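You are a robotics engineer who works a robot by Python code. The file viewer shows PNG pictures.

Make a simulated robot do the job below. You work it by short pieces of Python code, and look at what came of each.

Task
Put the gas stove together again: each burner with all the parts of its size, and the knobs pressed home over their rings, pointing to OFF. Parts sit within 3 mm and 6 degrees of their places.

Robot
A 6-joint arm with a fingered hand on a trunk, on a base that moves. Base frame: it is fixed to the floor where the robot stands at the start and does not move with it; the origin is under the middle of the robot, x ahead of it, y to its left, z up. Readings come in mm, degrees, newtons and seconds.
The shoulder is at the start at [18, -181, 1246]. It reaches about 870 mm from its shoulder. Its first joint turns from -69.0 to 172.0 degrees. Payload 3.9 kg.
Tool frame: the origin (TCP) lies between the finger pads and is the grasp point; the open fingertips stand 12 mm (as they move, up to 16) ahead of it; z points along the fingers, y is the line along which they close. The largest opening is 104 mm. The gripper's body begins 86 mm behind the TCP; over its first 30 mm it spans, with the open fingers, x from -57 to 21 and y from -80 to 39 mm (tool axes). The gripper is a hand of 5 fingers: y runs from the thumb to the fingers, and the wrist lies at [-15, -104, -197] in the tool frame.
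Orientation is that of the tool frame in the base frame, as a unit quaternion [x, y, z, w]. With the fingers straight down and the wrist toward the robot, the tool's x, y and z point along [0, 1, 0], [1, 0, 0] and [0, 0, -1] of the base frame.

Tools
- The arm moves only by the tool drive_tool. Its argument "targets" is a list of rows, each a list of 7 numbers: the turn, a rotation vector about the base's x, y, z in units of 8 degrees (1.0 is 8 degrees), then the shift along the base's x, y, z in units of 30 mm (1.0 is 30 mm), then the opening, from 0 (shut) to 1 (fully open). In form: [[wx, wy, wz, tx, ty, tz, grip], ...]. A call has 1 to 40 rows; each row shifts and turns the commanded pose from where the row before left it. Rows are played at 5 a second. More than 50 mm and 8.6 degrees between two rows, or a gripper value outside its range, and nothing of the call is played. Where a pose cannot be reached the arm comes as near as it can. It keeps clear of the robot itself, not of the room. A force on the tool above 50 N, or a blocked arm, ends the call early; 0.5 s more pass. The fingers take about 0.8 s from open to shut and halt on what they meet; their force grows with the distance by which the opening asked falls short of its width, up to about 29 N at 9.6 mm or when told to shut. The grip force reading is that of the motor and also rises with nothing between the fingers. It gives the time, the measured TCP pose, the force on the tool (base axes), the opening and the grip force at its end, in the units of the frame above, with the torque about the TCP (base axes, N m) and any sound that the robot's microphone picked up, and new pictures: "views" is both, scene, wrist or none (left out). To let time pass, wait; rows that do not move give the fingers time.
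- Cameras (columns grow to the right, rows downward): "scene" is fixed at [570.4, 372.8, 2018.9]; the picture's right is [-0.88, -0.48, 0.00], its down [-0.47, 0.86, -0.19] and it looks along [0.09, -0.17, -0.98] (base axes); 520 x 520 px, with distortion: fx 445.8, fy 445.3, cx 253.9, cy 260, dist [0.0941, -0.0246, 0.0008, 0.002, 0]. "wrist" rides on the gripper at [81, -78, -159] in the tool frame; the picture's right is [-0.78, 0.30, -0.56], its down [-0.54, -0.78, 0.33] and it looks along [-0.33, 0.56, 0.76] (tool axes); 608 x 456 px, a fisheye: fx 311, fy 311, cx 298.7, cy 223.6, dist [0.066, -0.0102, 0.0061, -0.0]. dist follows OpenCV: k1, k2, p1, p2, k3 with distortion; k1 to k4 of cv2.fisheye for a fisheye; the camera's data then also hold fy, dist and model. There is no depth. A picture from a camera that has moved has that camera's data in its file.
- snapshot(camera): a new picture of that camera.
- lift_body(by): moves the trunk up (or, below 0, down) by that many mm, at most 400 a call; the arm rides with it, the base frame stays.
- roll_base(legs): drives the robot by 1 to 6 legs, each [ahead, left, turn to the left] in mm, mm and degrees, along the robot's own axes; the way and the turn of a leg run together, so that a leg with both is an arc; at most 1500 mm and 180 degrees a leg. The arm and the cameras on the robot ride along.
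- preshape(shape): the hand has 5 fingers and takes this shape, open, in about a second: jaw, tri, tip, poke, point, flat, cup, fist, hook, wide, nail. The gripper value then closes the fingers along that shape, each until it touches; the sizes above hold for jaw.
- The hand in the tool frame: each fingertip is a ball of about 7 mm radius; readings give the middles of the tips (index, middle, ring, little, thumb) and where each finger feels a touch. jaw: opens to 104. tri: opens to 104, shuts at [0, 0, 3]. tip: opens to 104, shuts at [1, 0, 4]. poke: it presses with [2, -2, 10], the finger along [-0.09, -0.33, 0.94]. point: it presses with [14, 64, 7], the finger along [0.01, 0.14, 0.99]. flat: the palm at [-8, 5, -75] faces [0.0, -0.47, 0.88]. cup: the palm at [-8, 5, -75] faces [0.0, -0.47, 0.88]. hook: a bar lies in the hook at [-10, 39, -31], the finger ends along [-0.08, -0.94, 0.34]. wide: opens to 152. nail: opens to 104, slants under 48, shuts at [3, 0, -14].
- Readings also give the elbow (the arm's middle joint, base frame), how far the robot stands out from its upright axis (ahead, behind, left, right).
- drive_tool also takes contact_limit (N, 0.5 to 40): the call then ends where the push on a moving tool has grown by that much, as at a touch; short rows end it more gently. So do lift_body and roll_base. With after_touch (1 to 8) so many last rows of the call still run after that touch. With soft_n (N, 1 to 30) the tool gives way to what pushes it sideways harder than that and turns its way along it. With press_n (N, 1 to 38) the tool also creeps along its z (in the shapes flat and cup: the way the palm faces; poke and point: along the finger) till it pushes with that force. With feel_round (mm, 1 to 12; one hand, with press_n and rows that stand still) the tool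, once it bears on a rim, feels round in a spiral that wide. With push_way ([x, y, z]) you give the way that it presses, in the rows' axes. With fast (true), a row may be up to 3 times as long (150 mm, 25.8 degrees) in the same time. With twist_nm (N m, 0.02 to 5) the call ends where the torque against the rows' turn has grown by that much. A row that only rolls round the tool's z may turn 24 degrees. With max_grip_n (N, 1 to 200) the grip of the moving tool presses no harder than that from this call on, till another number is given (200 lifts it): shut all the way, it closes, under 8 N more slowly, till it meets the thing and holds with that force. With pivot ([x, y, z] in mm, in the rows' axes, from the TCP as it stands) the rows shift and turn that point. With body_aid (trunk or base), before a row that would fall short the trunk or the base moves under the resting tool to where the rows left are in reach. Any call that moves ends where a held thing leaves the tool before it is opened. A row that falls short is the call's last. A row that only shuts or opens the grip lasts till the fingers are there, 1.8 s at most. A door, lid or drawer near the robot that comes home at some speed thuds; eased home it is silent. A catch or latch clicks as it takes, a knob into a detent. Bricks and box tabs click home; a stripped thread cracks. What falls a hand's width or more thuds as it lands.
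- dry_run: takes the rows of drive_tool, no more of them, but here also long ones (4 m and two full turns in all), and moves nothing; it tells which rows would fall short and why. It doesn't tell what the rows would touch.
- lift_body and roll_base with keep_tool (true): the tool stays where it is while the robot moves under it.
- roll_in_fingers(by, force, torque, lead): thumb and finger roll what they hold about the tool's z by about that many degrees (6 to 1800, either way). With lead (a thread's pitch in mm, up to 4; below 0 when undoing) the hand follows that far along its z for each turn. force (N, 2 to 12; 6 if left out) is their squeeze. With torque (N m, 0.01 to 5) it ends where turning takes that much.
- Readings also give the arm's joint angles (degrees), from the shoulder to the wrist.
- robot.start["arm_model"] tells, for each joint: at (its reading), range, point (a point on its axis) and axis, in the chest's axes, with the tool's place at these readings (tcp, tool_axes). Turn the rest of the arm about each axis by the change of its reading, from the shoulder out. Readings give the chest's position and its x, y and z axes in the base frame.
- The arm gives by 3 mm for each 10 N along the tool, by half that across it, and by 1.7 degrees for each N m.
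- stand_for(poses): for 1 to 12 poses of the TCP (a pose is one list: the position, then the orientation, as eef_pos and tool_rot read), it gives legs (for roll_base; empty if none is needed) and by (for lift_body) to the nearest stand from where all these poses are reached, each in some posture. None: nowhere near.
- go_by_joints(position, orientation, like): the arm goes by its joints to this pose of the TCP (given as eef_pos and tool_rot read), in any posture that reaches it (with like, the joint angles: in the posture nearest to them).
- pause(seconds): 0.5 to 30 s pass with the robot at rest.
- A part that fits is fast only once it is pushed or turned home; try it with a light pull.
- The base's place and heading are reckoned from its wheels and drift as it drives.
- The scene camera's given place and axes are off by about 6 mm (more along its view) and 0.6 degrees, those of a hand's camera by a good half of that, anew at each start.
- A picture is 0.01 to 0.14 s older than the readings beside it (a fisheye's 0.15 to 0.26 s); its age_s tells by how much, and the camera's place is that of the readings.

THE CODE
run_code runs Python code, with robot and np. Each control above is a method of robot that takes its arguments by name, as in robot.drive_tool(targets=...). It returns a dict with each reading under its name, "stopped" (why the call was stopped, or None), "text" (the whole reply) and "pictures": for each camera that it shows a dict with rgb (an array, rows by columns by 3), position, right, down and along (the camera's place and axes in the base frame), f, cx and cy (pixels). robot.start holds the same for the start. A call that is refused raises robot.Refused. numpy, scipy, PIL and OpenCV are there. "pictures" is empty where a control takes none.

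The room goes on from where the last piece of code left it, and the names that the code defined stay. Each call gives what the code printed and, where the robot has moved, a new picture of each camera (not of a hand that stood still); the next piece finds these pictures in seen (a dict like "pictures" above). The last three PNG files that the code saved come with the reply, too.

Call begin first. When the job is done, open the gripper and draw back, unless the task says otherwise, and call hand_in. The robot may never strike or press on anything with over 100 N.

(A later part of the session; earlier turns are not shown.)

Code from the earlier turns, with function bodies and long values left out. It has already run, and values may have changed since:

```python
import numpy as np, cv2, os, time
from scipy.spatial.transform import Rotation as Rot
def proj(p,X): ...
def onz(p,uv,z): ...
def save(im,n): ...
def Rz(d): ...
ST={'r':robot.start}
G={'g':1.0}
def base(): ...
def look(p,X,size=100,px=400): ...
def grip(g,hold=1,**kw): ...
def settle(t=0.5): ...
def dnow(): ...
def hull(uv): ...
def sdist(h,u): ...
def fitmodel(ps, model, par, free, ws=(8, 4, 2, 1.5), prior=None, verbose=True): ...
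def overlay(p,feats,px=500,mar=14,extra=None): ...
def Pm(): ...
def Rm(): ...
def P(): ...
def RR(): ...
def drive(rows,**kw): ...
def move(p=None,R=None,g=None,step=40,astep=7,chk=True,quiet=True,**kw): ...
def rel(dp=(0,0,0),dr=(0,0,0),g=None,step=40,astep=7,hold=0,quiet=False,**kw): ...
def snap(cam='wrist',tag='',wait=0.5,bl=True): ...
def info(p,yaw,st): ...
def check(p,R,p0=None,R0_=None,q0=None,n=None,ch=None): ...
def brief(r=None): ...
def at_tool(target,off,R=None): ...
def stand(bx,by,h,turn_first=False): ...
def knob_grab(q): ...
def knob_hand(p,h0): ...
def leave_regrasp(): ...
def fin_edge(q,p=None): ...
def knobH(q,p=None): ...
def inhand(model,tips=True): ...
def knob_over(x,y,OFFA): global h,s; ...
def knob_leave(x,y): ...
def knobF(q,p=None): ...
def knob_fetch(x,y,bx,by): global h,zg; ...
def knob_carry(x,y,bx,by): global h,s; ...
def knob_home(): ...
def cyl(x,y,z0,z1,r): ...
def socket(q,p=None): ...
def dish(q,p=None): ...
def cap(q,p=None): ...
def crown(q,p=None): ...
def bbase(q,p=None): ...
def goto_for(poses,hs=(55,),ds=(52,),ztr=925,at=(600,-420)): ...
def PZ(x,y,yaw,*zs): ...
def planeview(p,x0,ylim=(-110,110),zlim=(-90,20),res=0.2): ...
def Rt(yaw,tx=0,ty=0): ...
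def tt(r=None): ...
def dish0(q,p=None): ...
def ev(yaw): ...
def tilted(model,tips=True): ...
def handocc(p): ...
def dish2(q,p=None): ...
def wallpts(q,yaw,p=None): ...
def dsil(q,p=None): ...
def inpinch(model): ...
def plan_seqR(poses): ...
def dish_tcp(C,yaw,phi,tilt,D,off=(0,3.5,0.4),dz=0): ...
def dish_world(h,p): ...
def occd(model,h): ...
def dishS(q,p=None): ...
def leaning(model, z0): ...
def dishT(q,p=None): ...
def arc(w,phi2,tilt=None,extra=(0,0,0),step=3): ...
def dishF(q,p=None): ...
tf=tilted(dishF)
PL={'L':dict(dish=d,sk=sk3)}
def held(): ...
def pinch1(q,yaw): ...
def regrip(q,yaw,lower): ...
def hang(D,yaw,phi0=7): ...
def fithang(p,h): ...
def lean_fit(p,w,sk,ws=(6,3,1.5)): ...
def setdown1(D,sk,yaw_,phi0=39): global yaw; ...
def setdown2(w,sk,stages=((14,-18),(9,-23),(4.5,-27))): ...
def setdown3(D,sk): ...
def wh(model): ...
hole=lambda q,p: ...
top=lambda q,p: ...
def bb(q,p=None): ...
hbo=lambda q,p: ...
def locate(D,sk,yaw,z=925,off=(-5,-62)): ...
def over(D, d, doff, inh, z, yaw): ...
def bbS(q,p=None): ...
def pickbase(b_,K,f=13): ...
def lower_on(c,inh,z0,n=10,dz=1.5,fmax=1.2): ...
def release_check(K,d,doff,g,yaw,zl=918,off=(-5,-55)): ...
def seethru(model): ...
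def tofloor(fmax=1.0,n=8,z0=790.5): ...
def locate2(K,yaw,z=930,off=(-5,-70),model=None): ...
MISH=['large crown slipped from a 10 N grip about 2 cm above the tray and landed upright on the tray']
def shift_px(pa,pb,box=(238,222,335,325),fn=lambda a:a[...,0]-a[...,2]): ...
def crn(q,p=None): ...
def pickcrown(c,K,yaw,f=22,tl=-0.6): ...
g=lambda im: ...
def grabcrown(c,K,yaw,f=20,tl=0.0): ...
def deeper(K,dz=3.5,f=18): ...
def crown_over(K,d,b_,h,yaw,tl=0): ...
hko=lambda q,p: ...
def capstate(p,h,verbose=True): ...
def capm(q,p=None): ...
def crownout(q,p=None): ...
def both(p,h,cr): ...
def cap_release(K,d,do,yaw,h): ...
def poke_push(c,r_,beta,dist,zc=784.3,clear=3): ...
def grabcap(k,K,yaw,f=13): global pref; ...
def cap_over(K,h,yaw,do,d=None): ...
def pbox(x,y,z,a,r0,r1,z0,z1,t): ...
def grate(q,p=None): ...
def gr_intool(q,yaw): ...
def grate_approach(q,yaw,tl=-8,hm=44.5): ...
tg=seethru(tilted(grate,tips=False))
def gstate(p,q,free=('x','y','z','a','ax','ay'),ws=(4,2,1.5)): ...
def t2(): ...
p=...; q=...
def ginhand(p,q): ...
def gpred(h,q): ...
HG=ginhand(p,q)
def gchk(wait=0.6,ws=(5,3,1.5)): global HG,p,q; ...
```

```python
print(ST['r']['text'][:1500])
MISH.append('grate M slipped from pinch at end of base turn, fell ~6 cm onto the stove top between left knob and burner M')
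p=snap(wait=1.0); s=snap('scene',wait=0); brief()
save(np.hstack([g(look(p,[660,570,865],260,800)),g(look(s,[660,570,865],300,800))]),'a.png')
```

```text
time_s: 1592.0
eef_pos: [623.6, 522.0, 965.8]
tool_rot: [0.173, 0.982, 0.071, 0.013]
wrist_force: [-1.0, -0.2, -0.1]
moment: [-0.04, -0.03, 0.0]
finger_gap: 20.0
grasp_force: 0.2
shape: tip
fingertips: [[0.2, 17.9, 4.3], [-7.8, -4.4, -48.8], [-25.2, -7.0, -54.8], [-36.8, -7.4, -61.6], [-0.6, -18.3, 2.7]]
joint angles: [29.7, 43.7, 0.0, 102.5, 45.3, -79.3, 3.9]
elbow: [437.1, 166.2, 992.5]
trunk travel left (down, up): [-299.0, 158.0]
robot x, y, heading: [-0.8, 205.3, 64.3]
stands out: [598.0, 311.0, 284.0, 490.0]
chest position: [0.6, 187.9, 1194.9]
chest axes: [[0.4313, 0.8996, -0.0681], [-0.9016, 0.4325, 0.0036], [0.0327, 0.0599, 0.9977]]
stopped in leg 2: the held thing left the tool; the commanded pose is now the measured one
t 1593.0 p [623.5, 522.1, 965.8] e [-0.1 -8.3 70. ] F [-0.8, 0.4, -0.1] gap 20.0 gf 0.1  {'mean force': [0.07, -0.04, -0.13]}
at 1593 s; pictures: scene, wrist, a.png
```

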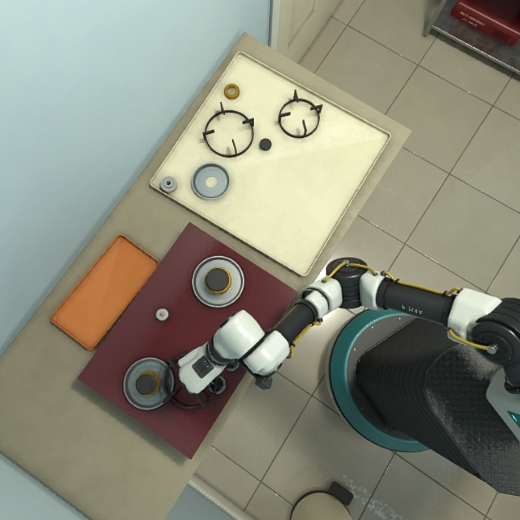

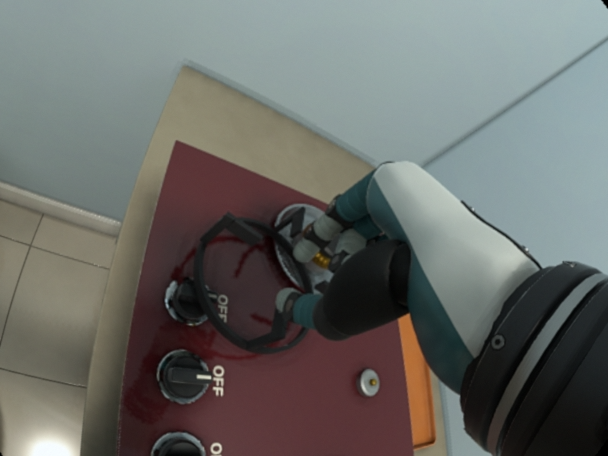

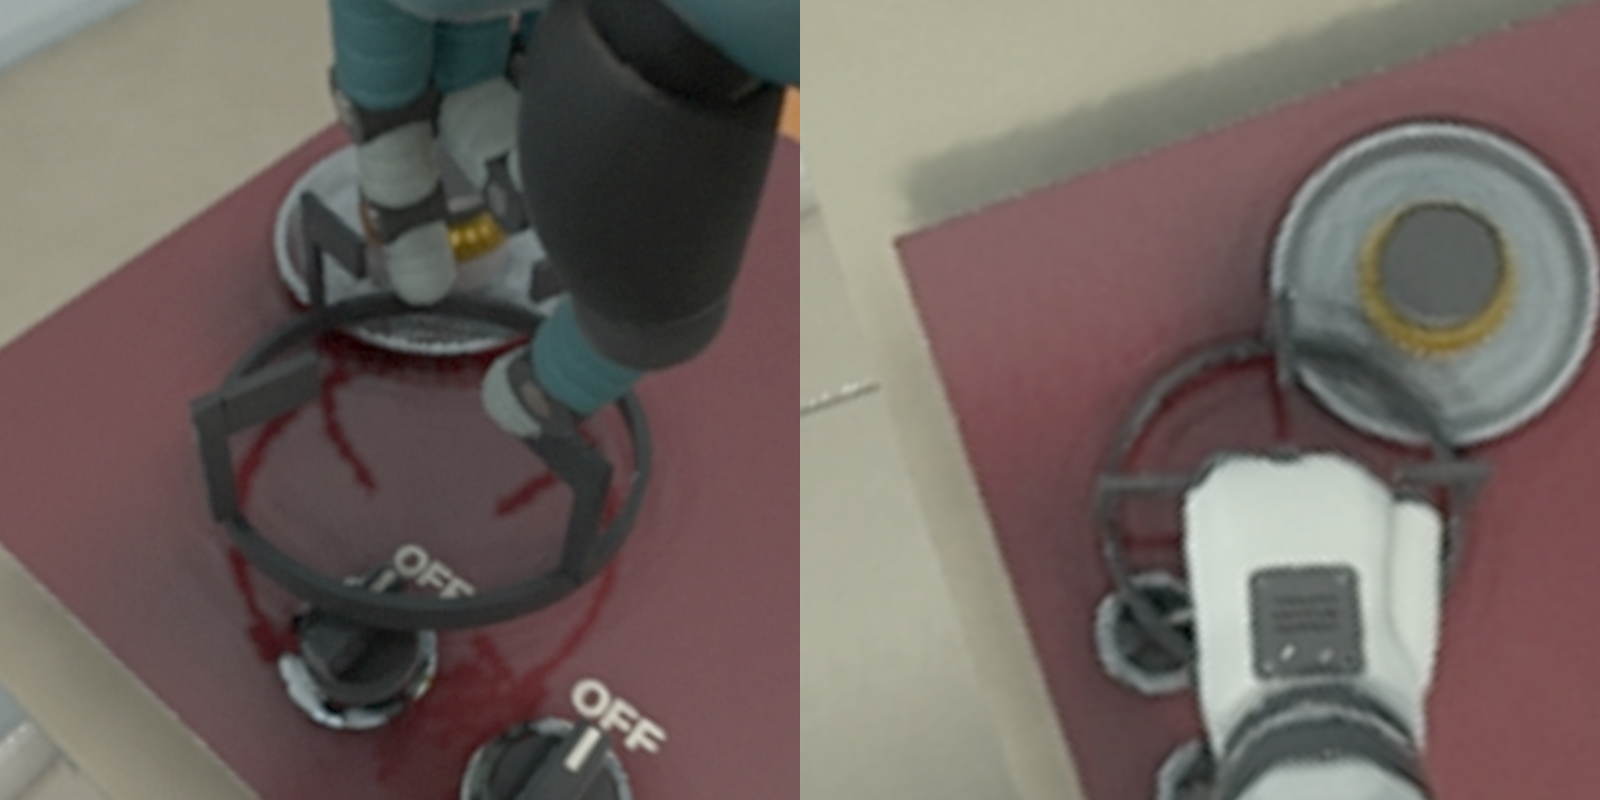

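```python
best=None
for a0 in (60,66,72):
  for z0 in (866,872):
    c=onz(p,np.array([[250,285.]]),z0+4)[0]
    qq=fitmodel([p],tg,dict(q,x=c[0],y=c[1],z=z0,a=a0,ax=-4,ay=8,pol=np.array([1.,0,0])),['x','y','z','a','ax','ay'],ws=(10,6,4,2,1.5),verbose=False)
    print(c.round(),{k:round(float(qq[k]),1) for k in('x','y','z','a','ax','ay')},round(qq['frac'],2))
    if best is None or qq['frac']>best['frac']: best=qq
q=best
save(overlay(p,tg(q,p),px=900,mar=25),'a.png')
```

```text
[641. 548. 870.] {'x': 650.3, 'y': 551.8, 'z': 867.5, 'a': 71.6, 'ax': -4.9, 'ay': 7.1} 0.31
[638. 545. 876.] {'x': 650.3, 'y': 551.8, 'z': 867.5, 'a': 71.6, 'ax': -4.9, 'ay': 7.1} 0.31
[641. 548. 870.] {'x': 650.3, 'y': 551.8, 'z': 867.5, 'a': 71.6, 'ax': -4.9, 'ay': 7.1} 0.31
[638. 545. 876.] {'x': 650.3, 'y': 551.8, 'z': 867.5, 'a': 71.6, 'ax': -4.9, 'ay': 7.1} 0.31
[641. 548. 870.] {'x': 650.3, 'y': 551.8, 'z': 867.5, 'a': 71.6, 'ax': -4.9, 'ay': 7.1} 0.31
[638. 545. 876.] {'x': 650.3, 'y': 551.8, 'z': 867.5, 'a': 71.6, 'ax': -4.9, 'ay': 7.1} 0.31
at 1593 s; pictures: a.png
```

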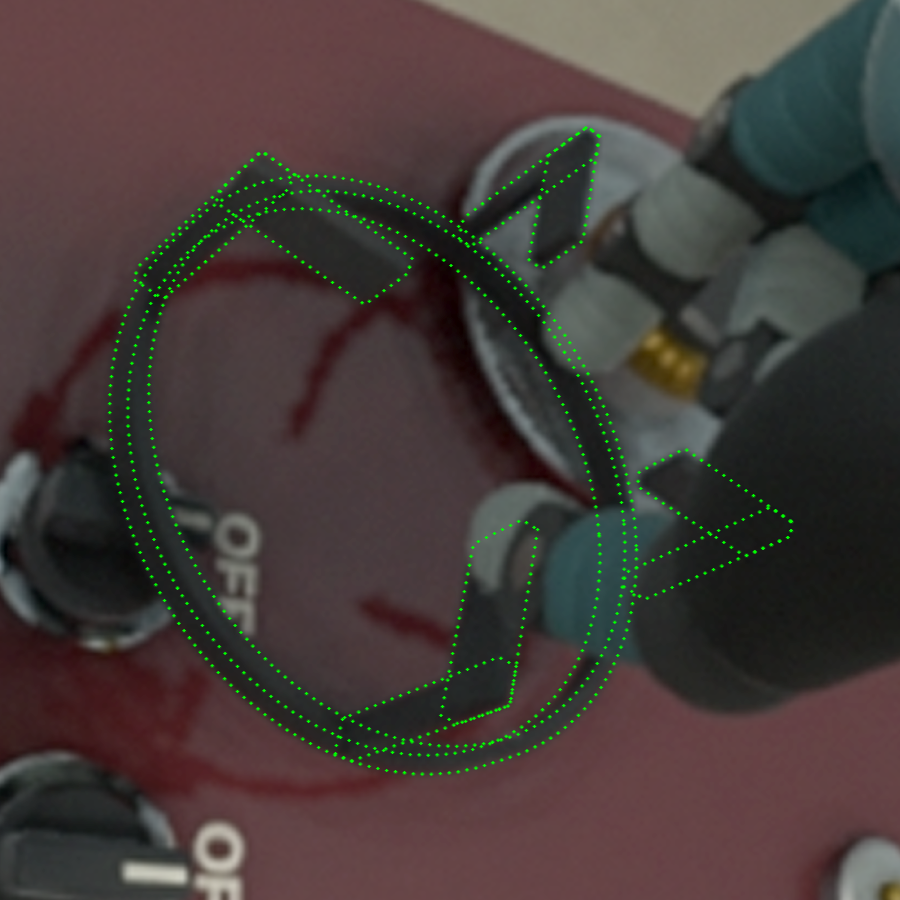

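```python
def gRq(q): return Rot.from_rotvec([q.get('ax',0),q.get('ay',0),0],degrees=True).as_matrix()
def gtgt(q,yaw,dz,tl=-8,hm=44.5):
    a=q['a']+90*round((yaw-q['a'])/90); Rq=gRq(q); R=Rq@Rt(a,tl); rm=(q['b0']+q['p1'])/2
    return at_tool(np.array([q['x'],q['y'],q['z']])+Rq@(-rm*ev(a)+[0,0,hm+dz]),[0.15,0,3.4],R),R
yaw=71
print(plan_seqR([gtgt(q,yaw,40),gtgt(q,yaw,24),gtgt(q,yaw,0)]))
move(*gtgt(q,yaw,40),g=0.42,step=10,astep=4); move(*gtgt(q,yaw,22),step=8,astep=4)
p=snap(); q=gstate(p,q,ws=(5,3,2,1.5))
save(overlay(p,tg(q,p),px=900,mar=25),'a.png')
```

```text
[645. 508. 961.] True (29, 83, 66) [ 37.  44.   0.  91.  52. -86.  -3.]
[643. 507. 945.] True (31, 84, 70) [ 35.  44.   0.  91.  52. -84.  -3.]
[640. 505. 921.] True (34, 86, 61) [ 32.  44.   0.  91.  52. -81.  -3.]
True
   {'x': 649.56, 'y': 551.55, 'z': 866.72, 'a': 71.44, 'ax': -4.9, 'ay': 6.94, 'frac': 0.31} inner [ 0.2 14.6 19.9] outer [  0.4 -19.6  15.1] ctr [-0.1 43.3 77.8]
at 1595 s; pictures: scene, wrist, a.png
```

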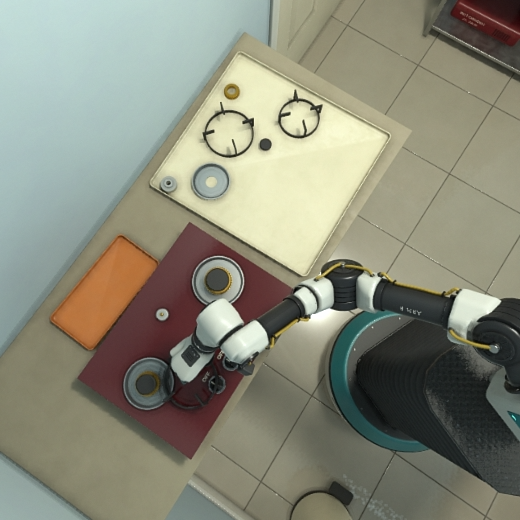

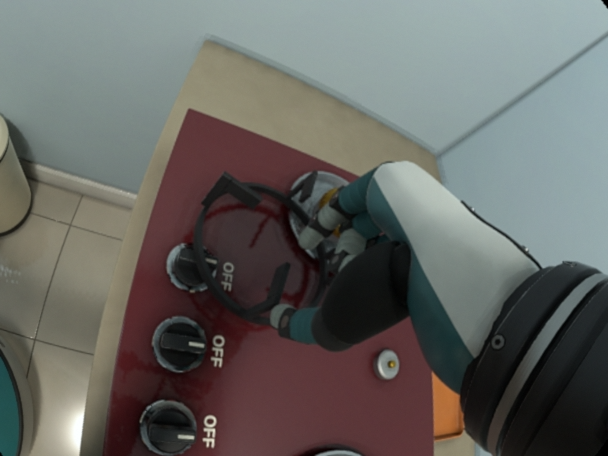

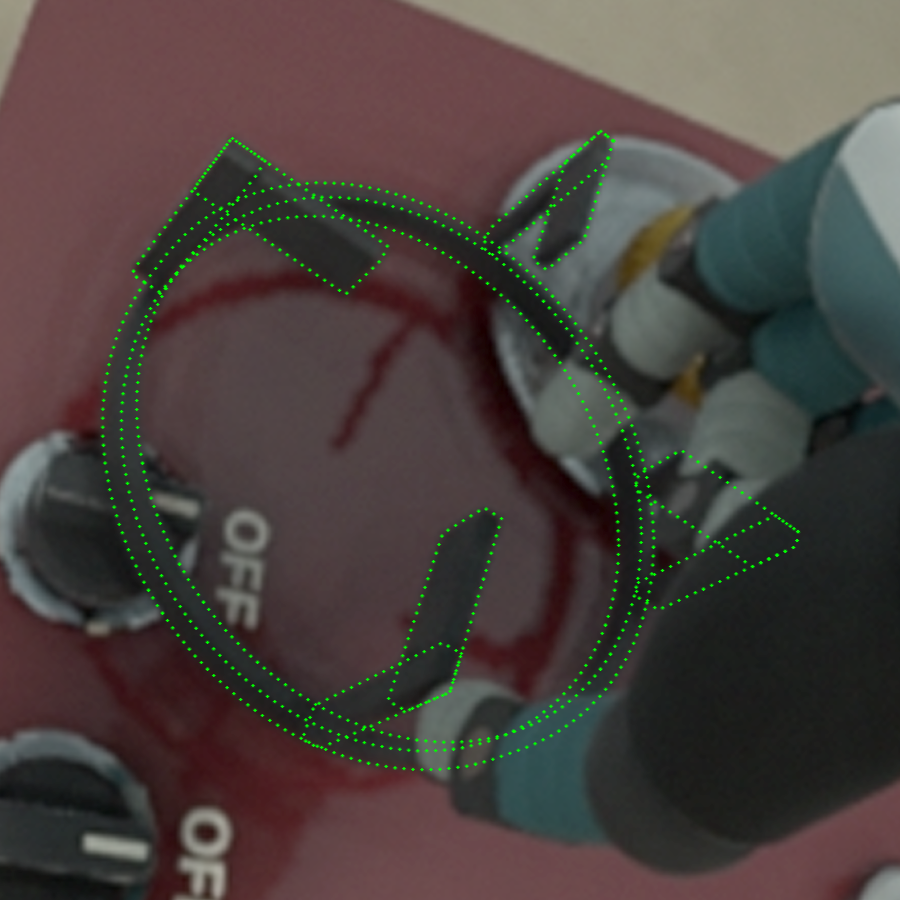

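```python
r=move(*gtgt(q,yaw,0),step=4,contact_limit=3); assert not r['stopped']
p=snap(); t2(); q=gstate(p,q,ws=(3,2,1.5))
```

```text
gap 40.2 gf 0.2 [[0.1, 27.7, 4.2], [-0.5, -28.9, 4.1]] None [0.08, -0.33, -0.34] [-0.02, -0.04, -0.01]
   {'x': 649.32, 'y': 552.73, 'z': 866.91, 'a': 71.67, 'ax': -4.59, 'ay': 7.15, 'frac': 0.28} inner [ 0.3 19.1 -3.4] outer [  0.1 -15.1  -7.9] ctr [ 0.8 48.2 54.4]
at 1598 s; pictures: scene, wrist
```

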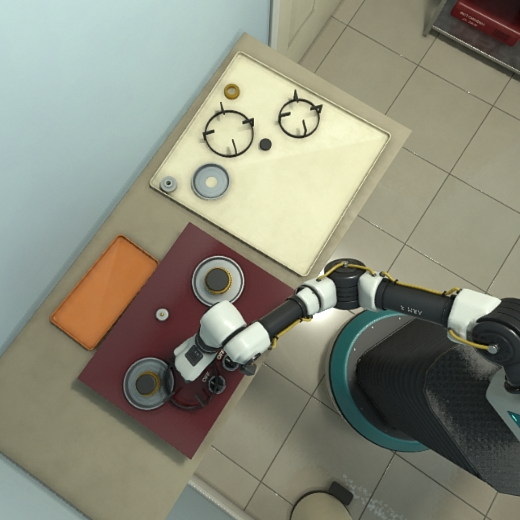

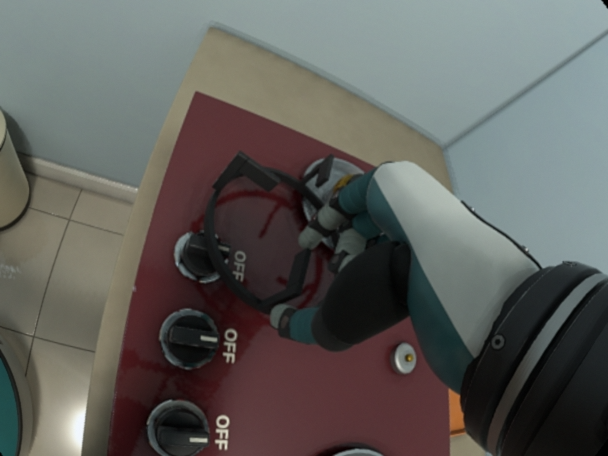

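```python
rel(RR()@[0.2,1.2,0.3],step=2,quiet=True)
grip(0.2,hold=3,max_grip_n=6); settle(); t2(); assert held()
grip(0.2,hold=3,max_grip_n=12); p=snap(); t2(); q=gstate(p,q,ws=(3,2,1.5)); assert held()
HG=ginhand(p,q)
rel([0,0,7],step=1.5,quiet=True); gchk(1.0); gchk(1.0)
save(overlay(p,tg(q,p),px=900,mar=25),'a.png')
```

```text
t 1599.6 p [638.7, 506.0, 920.5] e [ 5.  -0.8 70.8] F [-0.3, 0.9, -0.7] gap 29.4 gf 6.0  {'mean force': [-0.07, -0.21, 0.2], 'touch': [[0.2, 17.2, 3.5], None, None, None, [-0.7, -18.2, 4.0]]}
   gap 29.2 gf 5.5 [[0.0, 20.9, 4.0], [0.1, -23.5, 2.3]] [[0.0, 17.8, 3.8], [0.0, -18.0, 4.3]] [-0.13, -0.07, -0.01] [0.01, 0.0, -0.03]
t 1600.8 p [638.6, 506.0, 920.3] e [ 5.  -0.8 70.8] F [0.1, 0.4, -0.4] gap 27.8 gf 11.8  {'mean force': [-0.23, -0.08, 0.28], 'touch': [[-0.3, 17.4, 3.8], None, None, None, [-1.4, -18.6, 4.3]]}
   gap 27.9 gf 11.9 [[0.0, 20.9, 4.0], [0.1, -23.5, 2.3]] [[0.6, 17.4, 3.6], [-0.1, -19.2, 3.8]] [-0.18, 0.28, -0.17] [-0.05, 0.01, 0.01]
   {'x': 649.96, 'y': 554.07, 'z': 867.25, 'a': 71.49, 'ax': -4.27, 'ay': 7.19, 'frac': 0.28} inner [-0.1 18.9 -3.7] outer [ -0.3 -15.3  -8.1] ctr [ 0.4 48.4 53.8]
   gap 26.2 gf 11.8 [[0.0, 20.9, 4.0], [-1.0, -22.6, 3.0]] [[0.6, 17.0, 3.1], [-1.7, -18.1, 4.1]] [-0.01, -0.13, -1.84] [-0.15, 0.03, -0.01]
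   {'x': 651.55, 'y': 552.38, 'z': 872.83, 'a': 72.46, 'ax': -6.39, 'ay': 4.52, 'frac': 0.3} inner [ 0.4 19.4 -2.7] outer [ -0.2 -14.7  -7.8] ctr [-1.6 47.7 55.3]
   gap 26.2 gf 11.8 [[0.0, 20.9, 4.0], [-1.0, -22.6, 3.0]] [[0.3, 17.0, 3.9], [-0.6, -17.9, 4.4]] [-0.1, -0.22, -1.7] [-0.16, 0.01, -0.01]
   {'x': 651.72, 'y': 552.31, 'z': 873.11, 'a': 72.46, 'ax': -6.33, 'ay': 4.21, 'frac': 0.3} inner [ 0.4 19.4 -2.7] outer [ -0.2 -14.7  -7.7] ctr [-1.9 47.8 55.4]
at 1605 s; pictures: scene, wrist, a.png
```

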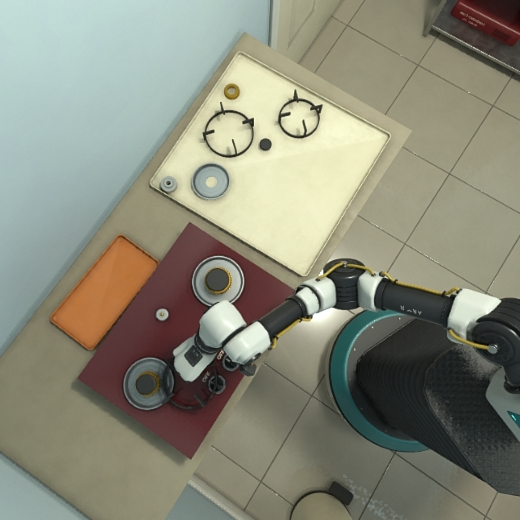

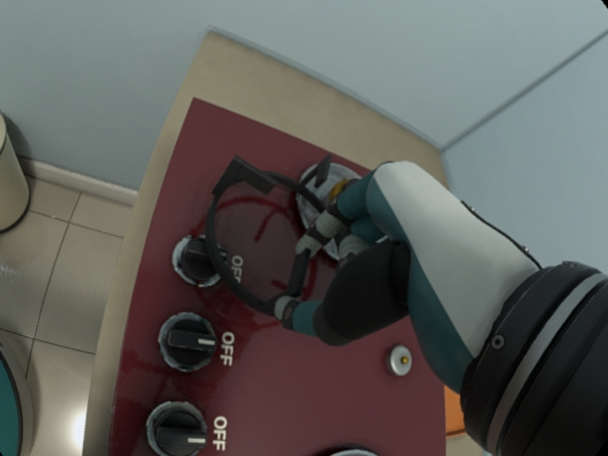

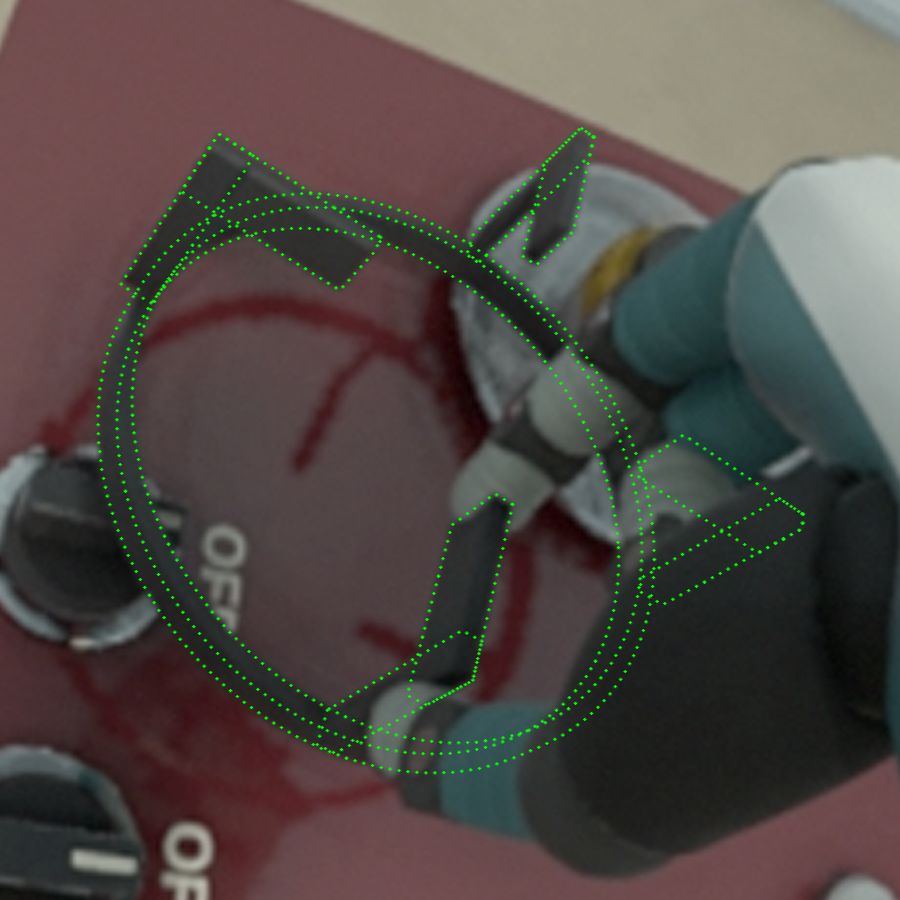

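```python
HG=ginhand(p,q)
rel([0,0,14],step=3,quiet=True); gchk()
move(P()+[0,0,6],Rt(71,-8),step=3,astep=1.2); gchk(1.0); HG=ginhand(p,q)
rel([0,0,903-q['z']],step=4,quiet=True); gchk()
save(overlay(p,tg(q,p),px=900,mar=25),'a.png')
```

```text
gap 26.5 gf 12.1 [[0.0, 20.9, 4.0], [-0.9, -23.0, 1.7]] [[-0.8, 17.4, 4.0], [0.3, -17.5, 4.5]] [0.12, -0.36, -1.8] [-0.13, 0.03, 0.03]
   {'x': 651.61, 'y': 552.68, 'z': 887.69, 'a': 71.06, 'ax': -6.31, 'ay': 4.97, 'frac': 0.31} inner [ 0.4 19.7 -2.7] outer [  0.7 -14.5  -7.9] ctr [-2.1 47.8 55.4]
   gap 26.5 gf 11.8 [[0.0, 20.9, 4.0], [-0.9, -23.0, 1.7]] [[-0.2, 16.4, 3.3], [0.0, -17.8, 4.0]] [0.03, -0.14, -1.86] [-0.08, 0.01, 0.0]
   {'x': 656.64, 'y': 556.37, 'z': 899.66, 'a': 71.01, 'ax': -1.43, 'ay': -0.84, 'frac': 0.33} inner [ 0.5 19.6 -3. ] outer [  0.5 -14.5  -8.4] ctr [-0.7 47.4 55.3]
   gap 26.5 gf 11.6 [[0.0, 20.9, 4.0], [-0.9, -23.0, 1.7]] [[0.1, 16.8, 4.0], [-0.7, -17.7, 3.9]] [-0.05, -0.07, -1.74] [-0.07, 0.08, -0.01]
   {'x': 656.56, 'y': 555.77, 'z': 902.98, 'a': 70.92, 'ax': -1.53, 'ay': -1.03, 'frac': 0.33} inner [ 0.6 19.5 -3.1] outer [  0.5 -14.5  -8.4] ctr [-0.7 47.3 55.3]
at 1611 s; pictures: scene, wrist, a.png
```

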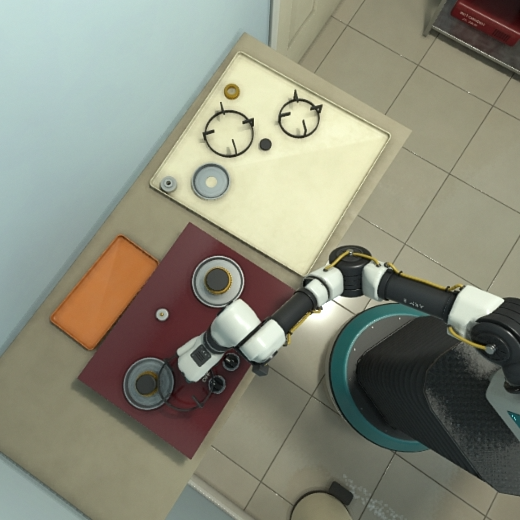

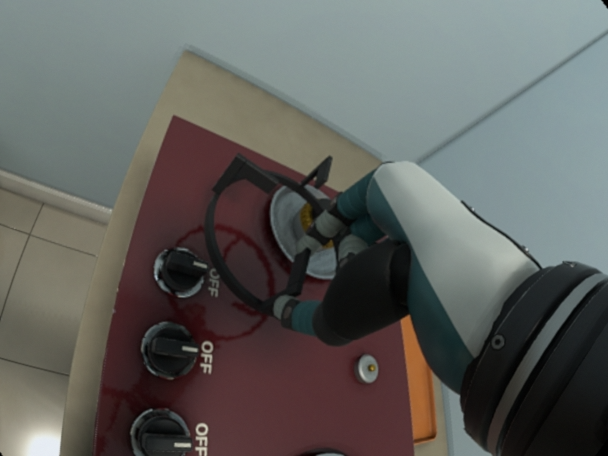

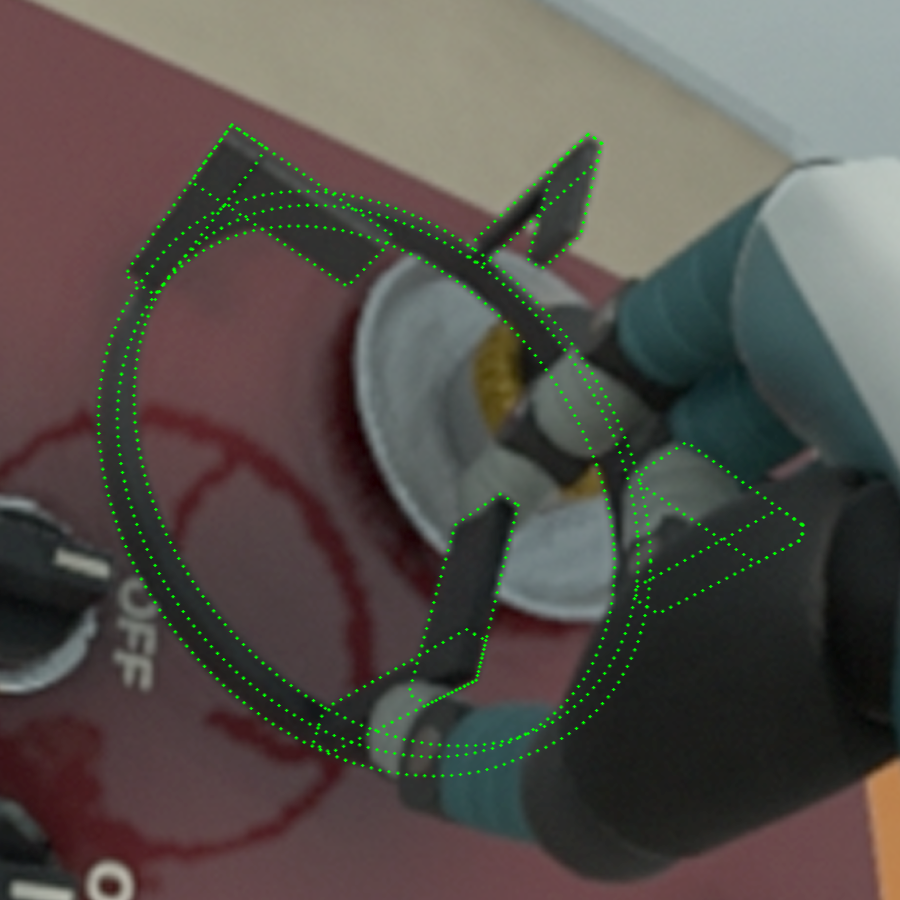

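```python
def smove(p,R=None,v=35,w=8,chk=True):
    # smooth (min-jerk) move; v, w: mean speeds in mm/s, deg/s
    p=np.array(p,float); R=RR() if R is None else R
    if chk:
        ok,inf,qq=check(p,R); assert ok,(inf,qq)
    dp=p-P(); dr=np.degrees(Rot.from_matrix(R@RR().T).as_rotvec())
    n=int(np.clip(5*max(np.linalg.norm(dp)/v,np.linalg.norm(dr)/w,np.sqrt(np.linalg.norm(dp)/40)),2,40)+0.5)
    t=np.linspace(0,1,n+1); s=np.diff(10*t**3-15*t**4+6*t**5)
    r=drive([[*(dr*k/8),*(dp*k/30),float(G['g'])] for k in s])
    if r['stopped']: brief(); raise RuntimeError('stopped')
def gocc(model,q): return lambda d,p:[dict(f,occ=[c for ff in tg(q,p)[3:] for c in ff['c']]+handocc(p)) for f in model(d,p)]
d=fitmodel([p],gocc(tf,q),dict(PL['M']['dish']),['x','y'],ws=(12,8,4,2,1.5))
a=overlay(p,tf(d,p),px=700,mar=25)
def gto(c,R): return at_tool(c,HG['c'],R),R
HG=ginhand(p,q)
smove(*gto([700,585,903],Rt(56,-8)),v=25,w=6); gchk()
smove(*gto([d['x'],d['y'],903],Rt(41.2,-8)),v=25,w=6); gchk()
d=fitmodel([p],gocc(tf,q),d,['x','y'],ws=(6,4,2,1.5))
save(np.hstack([a,overlay(p,tg(q,p)+tf(d,p),px=700,mar=25)]),'a.png')
```

```text
{'x': 736.24, 'y': 613.09, 'frac': 0.45, 'rms': 0.19}
   gap 26.8 gf 12.4 [[0.0, 20.9, 4.0], [-0.9, -23.0, 1.7]] [[-0.5, 17.8, 4.7], [-0.3, -18.1, 4.2]] [0.0, 0.33, -2.08] [-0.08, 0.04, 0.04]
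   {'x': 699.34, 'y': 585.15, 'z': 902.24, 'a': 56.24, 'ax': -1.63, 'ay': -0.14, 'frac': 0.31} inner [ 0.5 19.3 -3.1] outer [  0.4 -14.7  -8.7] ctr [-0.3 46.7 55.4]
   gap 27.2 gf 11.9 [[0.0, 20.9, 4.0], [-2.0, -22.0, 2.9]] [[0.0, 17.5, 3.7], [-1.0, -18.2, 4.4]] [-0.29, -0.46, -1.75] [-0.07, 0.07, 0.02]
   {'x': 735.79, 'y': 613.12, 'z': 902.98, 'a': 41.51, 'ax': -1.91, 'ay': 0.24, 'frac': 0.34} inner [ 0.5 19.4 -3. ] outer [  0.3 -14.6  -8.7] ctr [-0.6 46.6 55.6]
{'x': 736.55, 'y': 611.39, 'frac': 0.73, 'rms': 0.23}
at 1617 s; pictures: scene, wrist, a.png
```

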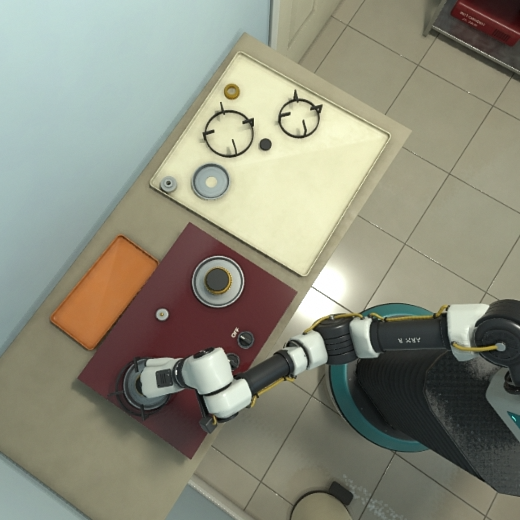

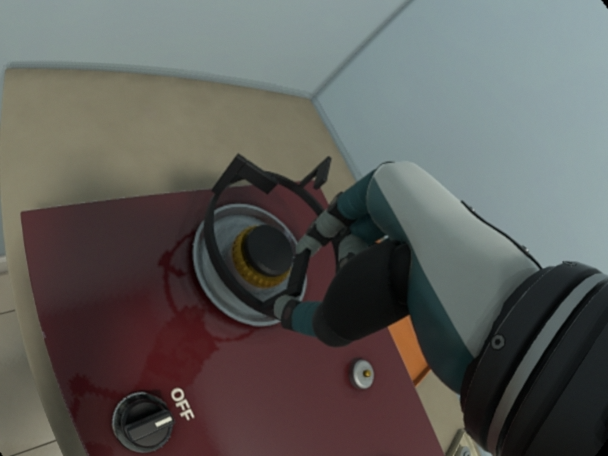

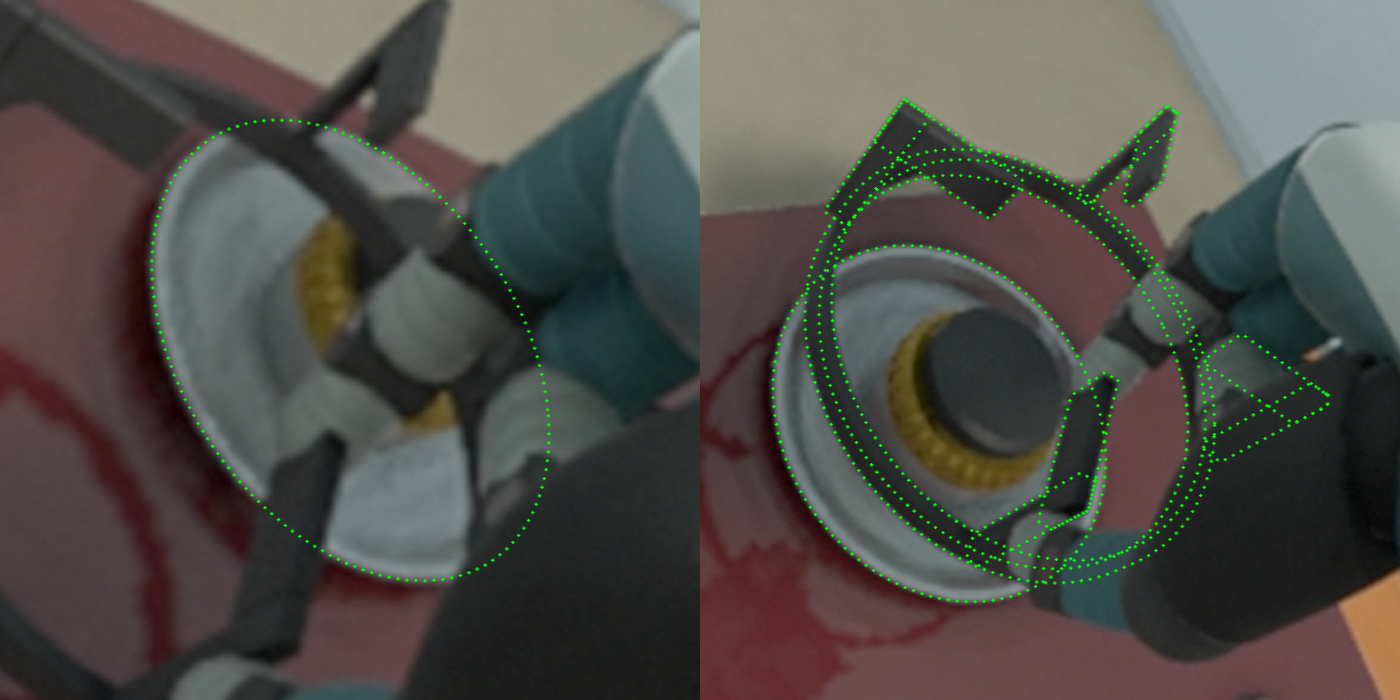

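```python
yaw=41.2; RG=Rt(41.2,-9.3); HG=ginhand(p,q)
def galign(z,n=3,tol=0.4):
    global d,HG
    for k in range(n):
        smove(*gto([d['x'],d['y'],z],RG),v=15,w=3); gchk(ws=(4,2,1.5)); HG=ginhand(p,q)
        occ=[c for ff in tg(q,p)[3:] for c in ff['c']]+handocc(p)
        ho=hull(proj(p,tg(q,p)[0]['c'][0])); h1=hull(proj(p,tg(q,p)[1]['c'][0])); h2=hull(proj(p,tg(q,p)[2]['c'][0]))
        keep=lambda U,N:(sdist(ho,U)>2)|((sdist(h1,U)<-2)&(sdist(h2,U)<-2))
        d2=fitmodel([p],lambda dd,p:[dict(f,occ=occ,keep=keep) for f in tf(dd,p)],d,['x','y'],ws=(4,2,1.5),prior=dict(x=2,y=2))
        if d2['frac']>0.2: d=d2
        e=np.array([d['x']-q['x'],d['y']-q['y']]); print('   err',e.round(2))
        if np.hypot(*e)<tol: break
galign(876,n=2)
a=overlay(p,tg(q,p)+tf(d,p),px=800,mar=15)
galign(865,n=3)
save(np.hstack([a,overlay(p,tg(q,p)+tf(d,p),px=800,mar=15)]),'a.png')
```

```text
gap 27.3 gf 11.8 [[0.0, 20.9, 4.0], [-0.4, -24.8, 2.5]] [[-0.5, 16.8, 4.6], [-0.5, -19.1, 4.2]] [0.12, 0.22, -1.93] [-0.07, 0.1, -0.02]
   {'x': 736.48, 'y': 612.71, 'z': 876.2, 'a': 42.5, 'ax': -0.66, 'ay': -1.18, 'frac': 0.33} inner [ 0.6 19.1 -2.9] outer [ -0.1 -15.   -8.3] ctr [ 0.2 46.9 55.4]
{'x': 737.62, 'y': 611.86, 'frac': 0.53, 'rms': 0.16}
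   err [ 1.14 -0.85]
   gap 27.3 gf 12.0 [[0.0, 20.9, 4.0], [-0.4, -24.8, 2.5]] [[-0.3, 17.2, 3.8], [-1.2, -19.2, 4.0]] [0.08, 0.15, -2.06] [-0.07, 0.08, 0.02]
   {'x': 737.47, 'y': 612.81, 'z': 876.38, 'a': 42.53, 'ax': -0.36, 'ay': -0.92, 'frac': 0.34} inner [ 0.6 19.1 -2.9] outer [ -0.2 -15.   -8.3] ctr [ 0.5 46.9 55.4]
{'x': 737.59, 'y': 612.48, 'frac': 0.56, 'rms': 0.14}
   err [ 0.12 -0.33]
   gap 27.3 gf 12.1 [[0.0, 20.9, 4.0], [-0.4, -24.8, 2.5]] [[0.3, 16.6, 3.4], [-1.2, -19.4, 4.3]] [-0.12, -0.25, -2.02] [-0.06, 0.08, -0.02]
   {'x': 738.16, 'y': 612.5, 'z': 864.71, 'a': 42.53, 'ax': -0.64, 'ay': -1.14, 'frac': 0.28} inner [ 0.5 19.5 -2.5] outer [ -0.3 -14.6  -7.9] ctr [ 0.  47.3 55.8]
{'x': 738.15, 'y': 612.42, 'frac': 0.22, 'rms': 0.36}
   err [-0.01 -0.08]
at 1623 s; pictures: scene, wrist, a.png
```

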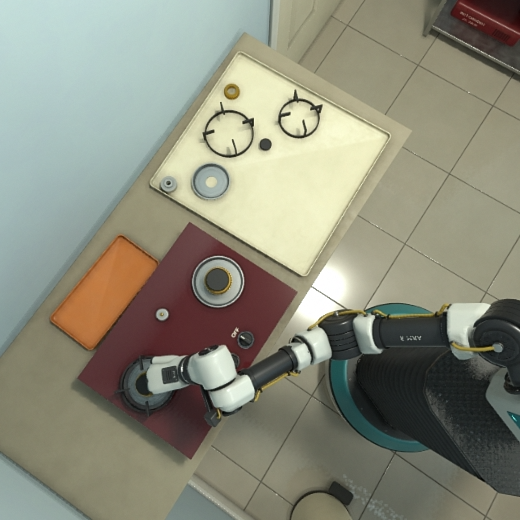

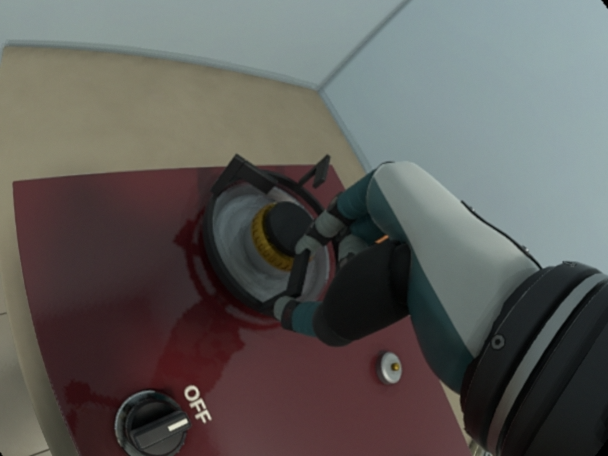

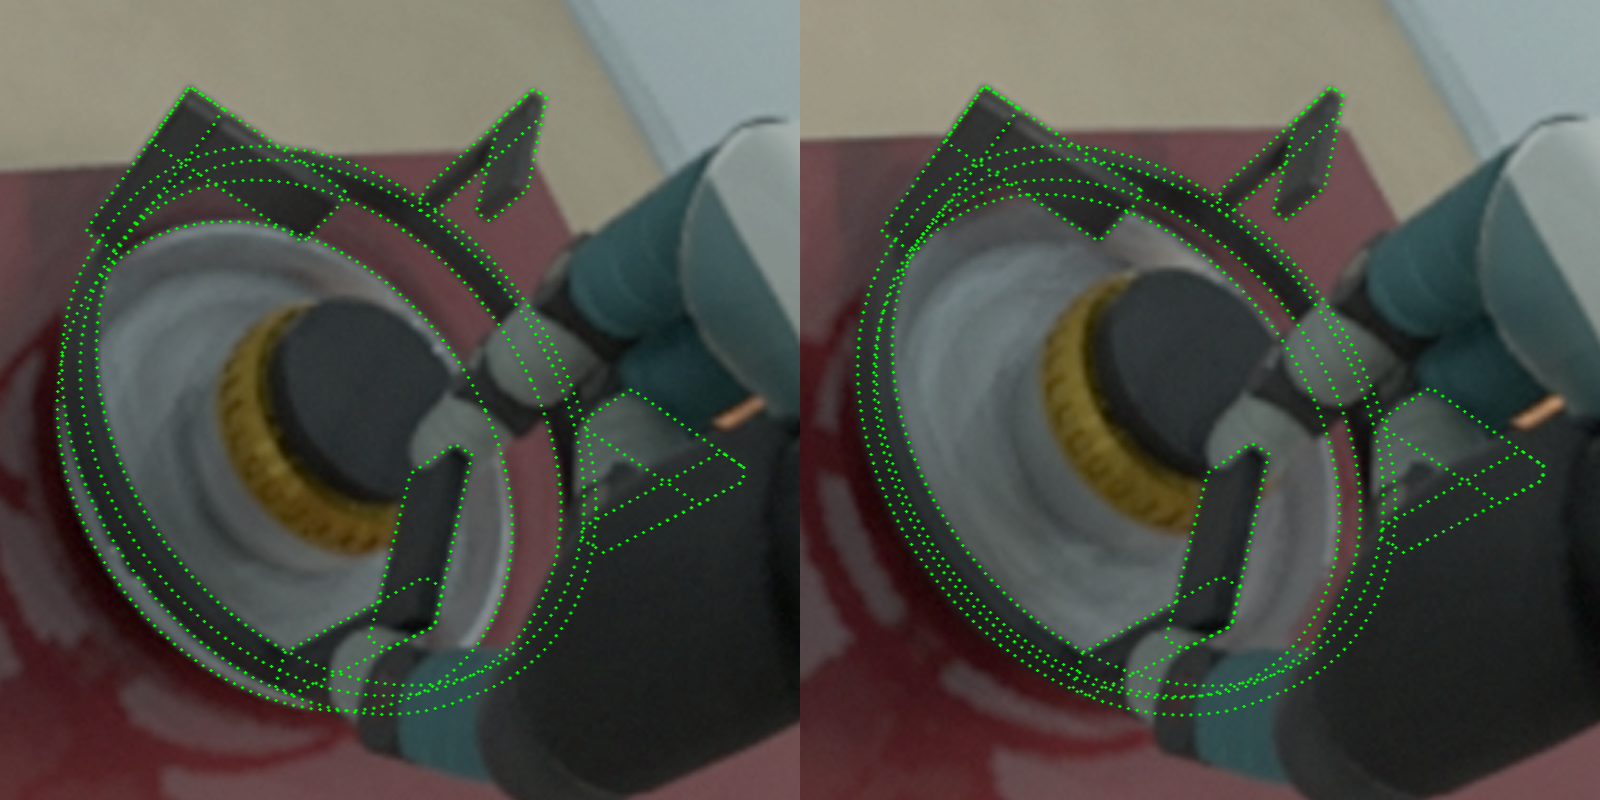

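```python
def glower(n=12,dz=1.5,ft=-1.0):
    for k in range(n):
        rel([0,0,-dz],step=dz,quiet=True); settle(); f=ST['r']['mean force']; c=P()+RR()@HG['c']; print(c.round(1),Pm(),f,ST['r']['moment'])
        assert held()
        if f[2]>ft: break
glower(); gchk(ws=(4,2,1.5))
save(np.hstack([overlay(p,tg(q,p),px=800,mar=15),g(look(p,[q['x'],q['y'],865],190,800))]),'a.png')
```

```text
[738.2 612.5 863.2] [695.6 575.7 910.7] [-0.01, -0.01, -1.88] [-0.07, 0.09, -0.01]
[738.2 612.5 861.7] [695.8 575.6 909.7] [0.1, 0.1, -1.95] [-0.08, 0.07, 0.02]
[738.2 612.5 860.2] [695.7 575.  908.4] [-0.37, 0.07, -2.18] [-0.08, 0.08, 0.0]
[738.2 612.5 858.7] [695.2 575.4 906.3] [-0.12, 0.02, -1.92] [-0.08, 0.06, 0.02]
[738.2 612.5 857.2] [694.8 575.6 906.3] [0.28, -0.28, -1.71] [-0.09, 0.06, 0.02]
[738.2 612.5 855.7] [695.2 574.6 904. ] [0.4, 0.25, -1.59] [-0.01, 0.0, 0.01]
[738.2 612.5 854.2] [695.3 574.2 903.9] [0.78, 0.14, -1.72] [-0.01, -0.01, -0.05]
[738.2 612.5 852.7] [696.8 575.  899.9] [0.03, 0.57, -2.08] [-0.04, 0.09, 0.01]
[738.2 612.5 851.2] [695.5 576.1 897.9] [0.19, 0.08, -2.25] [-0.07, 0.09, 0.0]
[738.2 612.5 849.7] [696.3 574.2 895.7] [-0.11, 0.09, -2.31] [-0.06, 0.09, -0.01]
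[738.2 612.5 848.2] [695.7 574.1 895.7] [0.34, 0.49, -1.88] [-0.05, 0.06, 0.02]
[738.2 612.5 846.7] [694.9 573.7 894.9] [0.11, -0.23, 0.52] [-0.07, 0.05, 0.03]
   gap 27.5 gf 12.3 [[-0.6, 21.0, 4.3], [-1.3, -23.3, 2.8]] [[-0.6, 17.6, 2.6], [-0.9, -17.3, 4.0]] [0.46, -0.61, 1.12] [-0.07, 0.06, -0.02]
   {'x': 736.88, 'y': 611.46, 'z': 848.24, 'a': 41.77, 'ax': 0.48, 'ay': -0.09, 'frac': 0.24} inner [-0.2 19.  -3.9] outer [ -0.6 -15.   -9.2] ctr [ 0.6 46.9 54.5]
at 1637 s; pictures: scene, wrist, a.png
```

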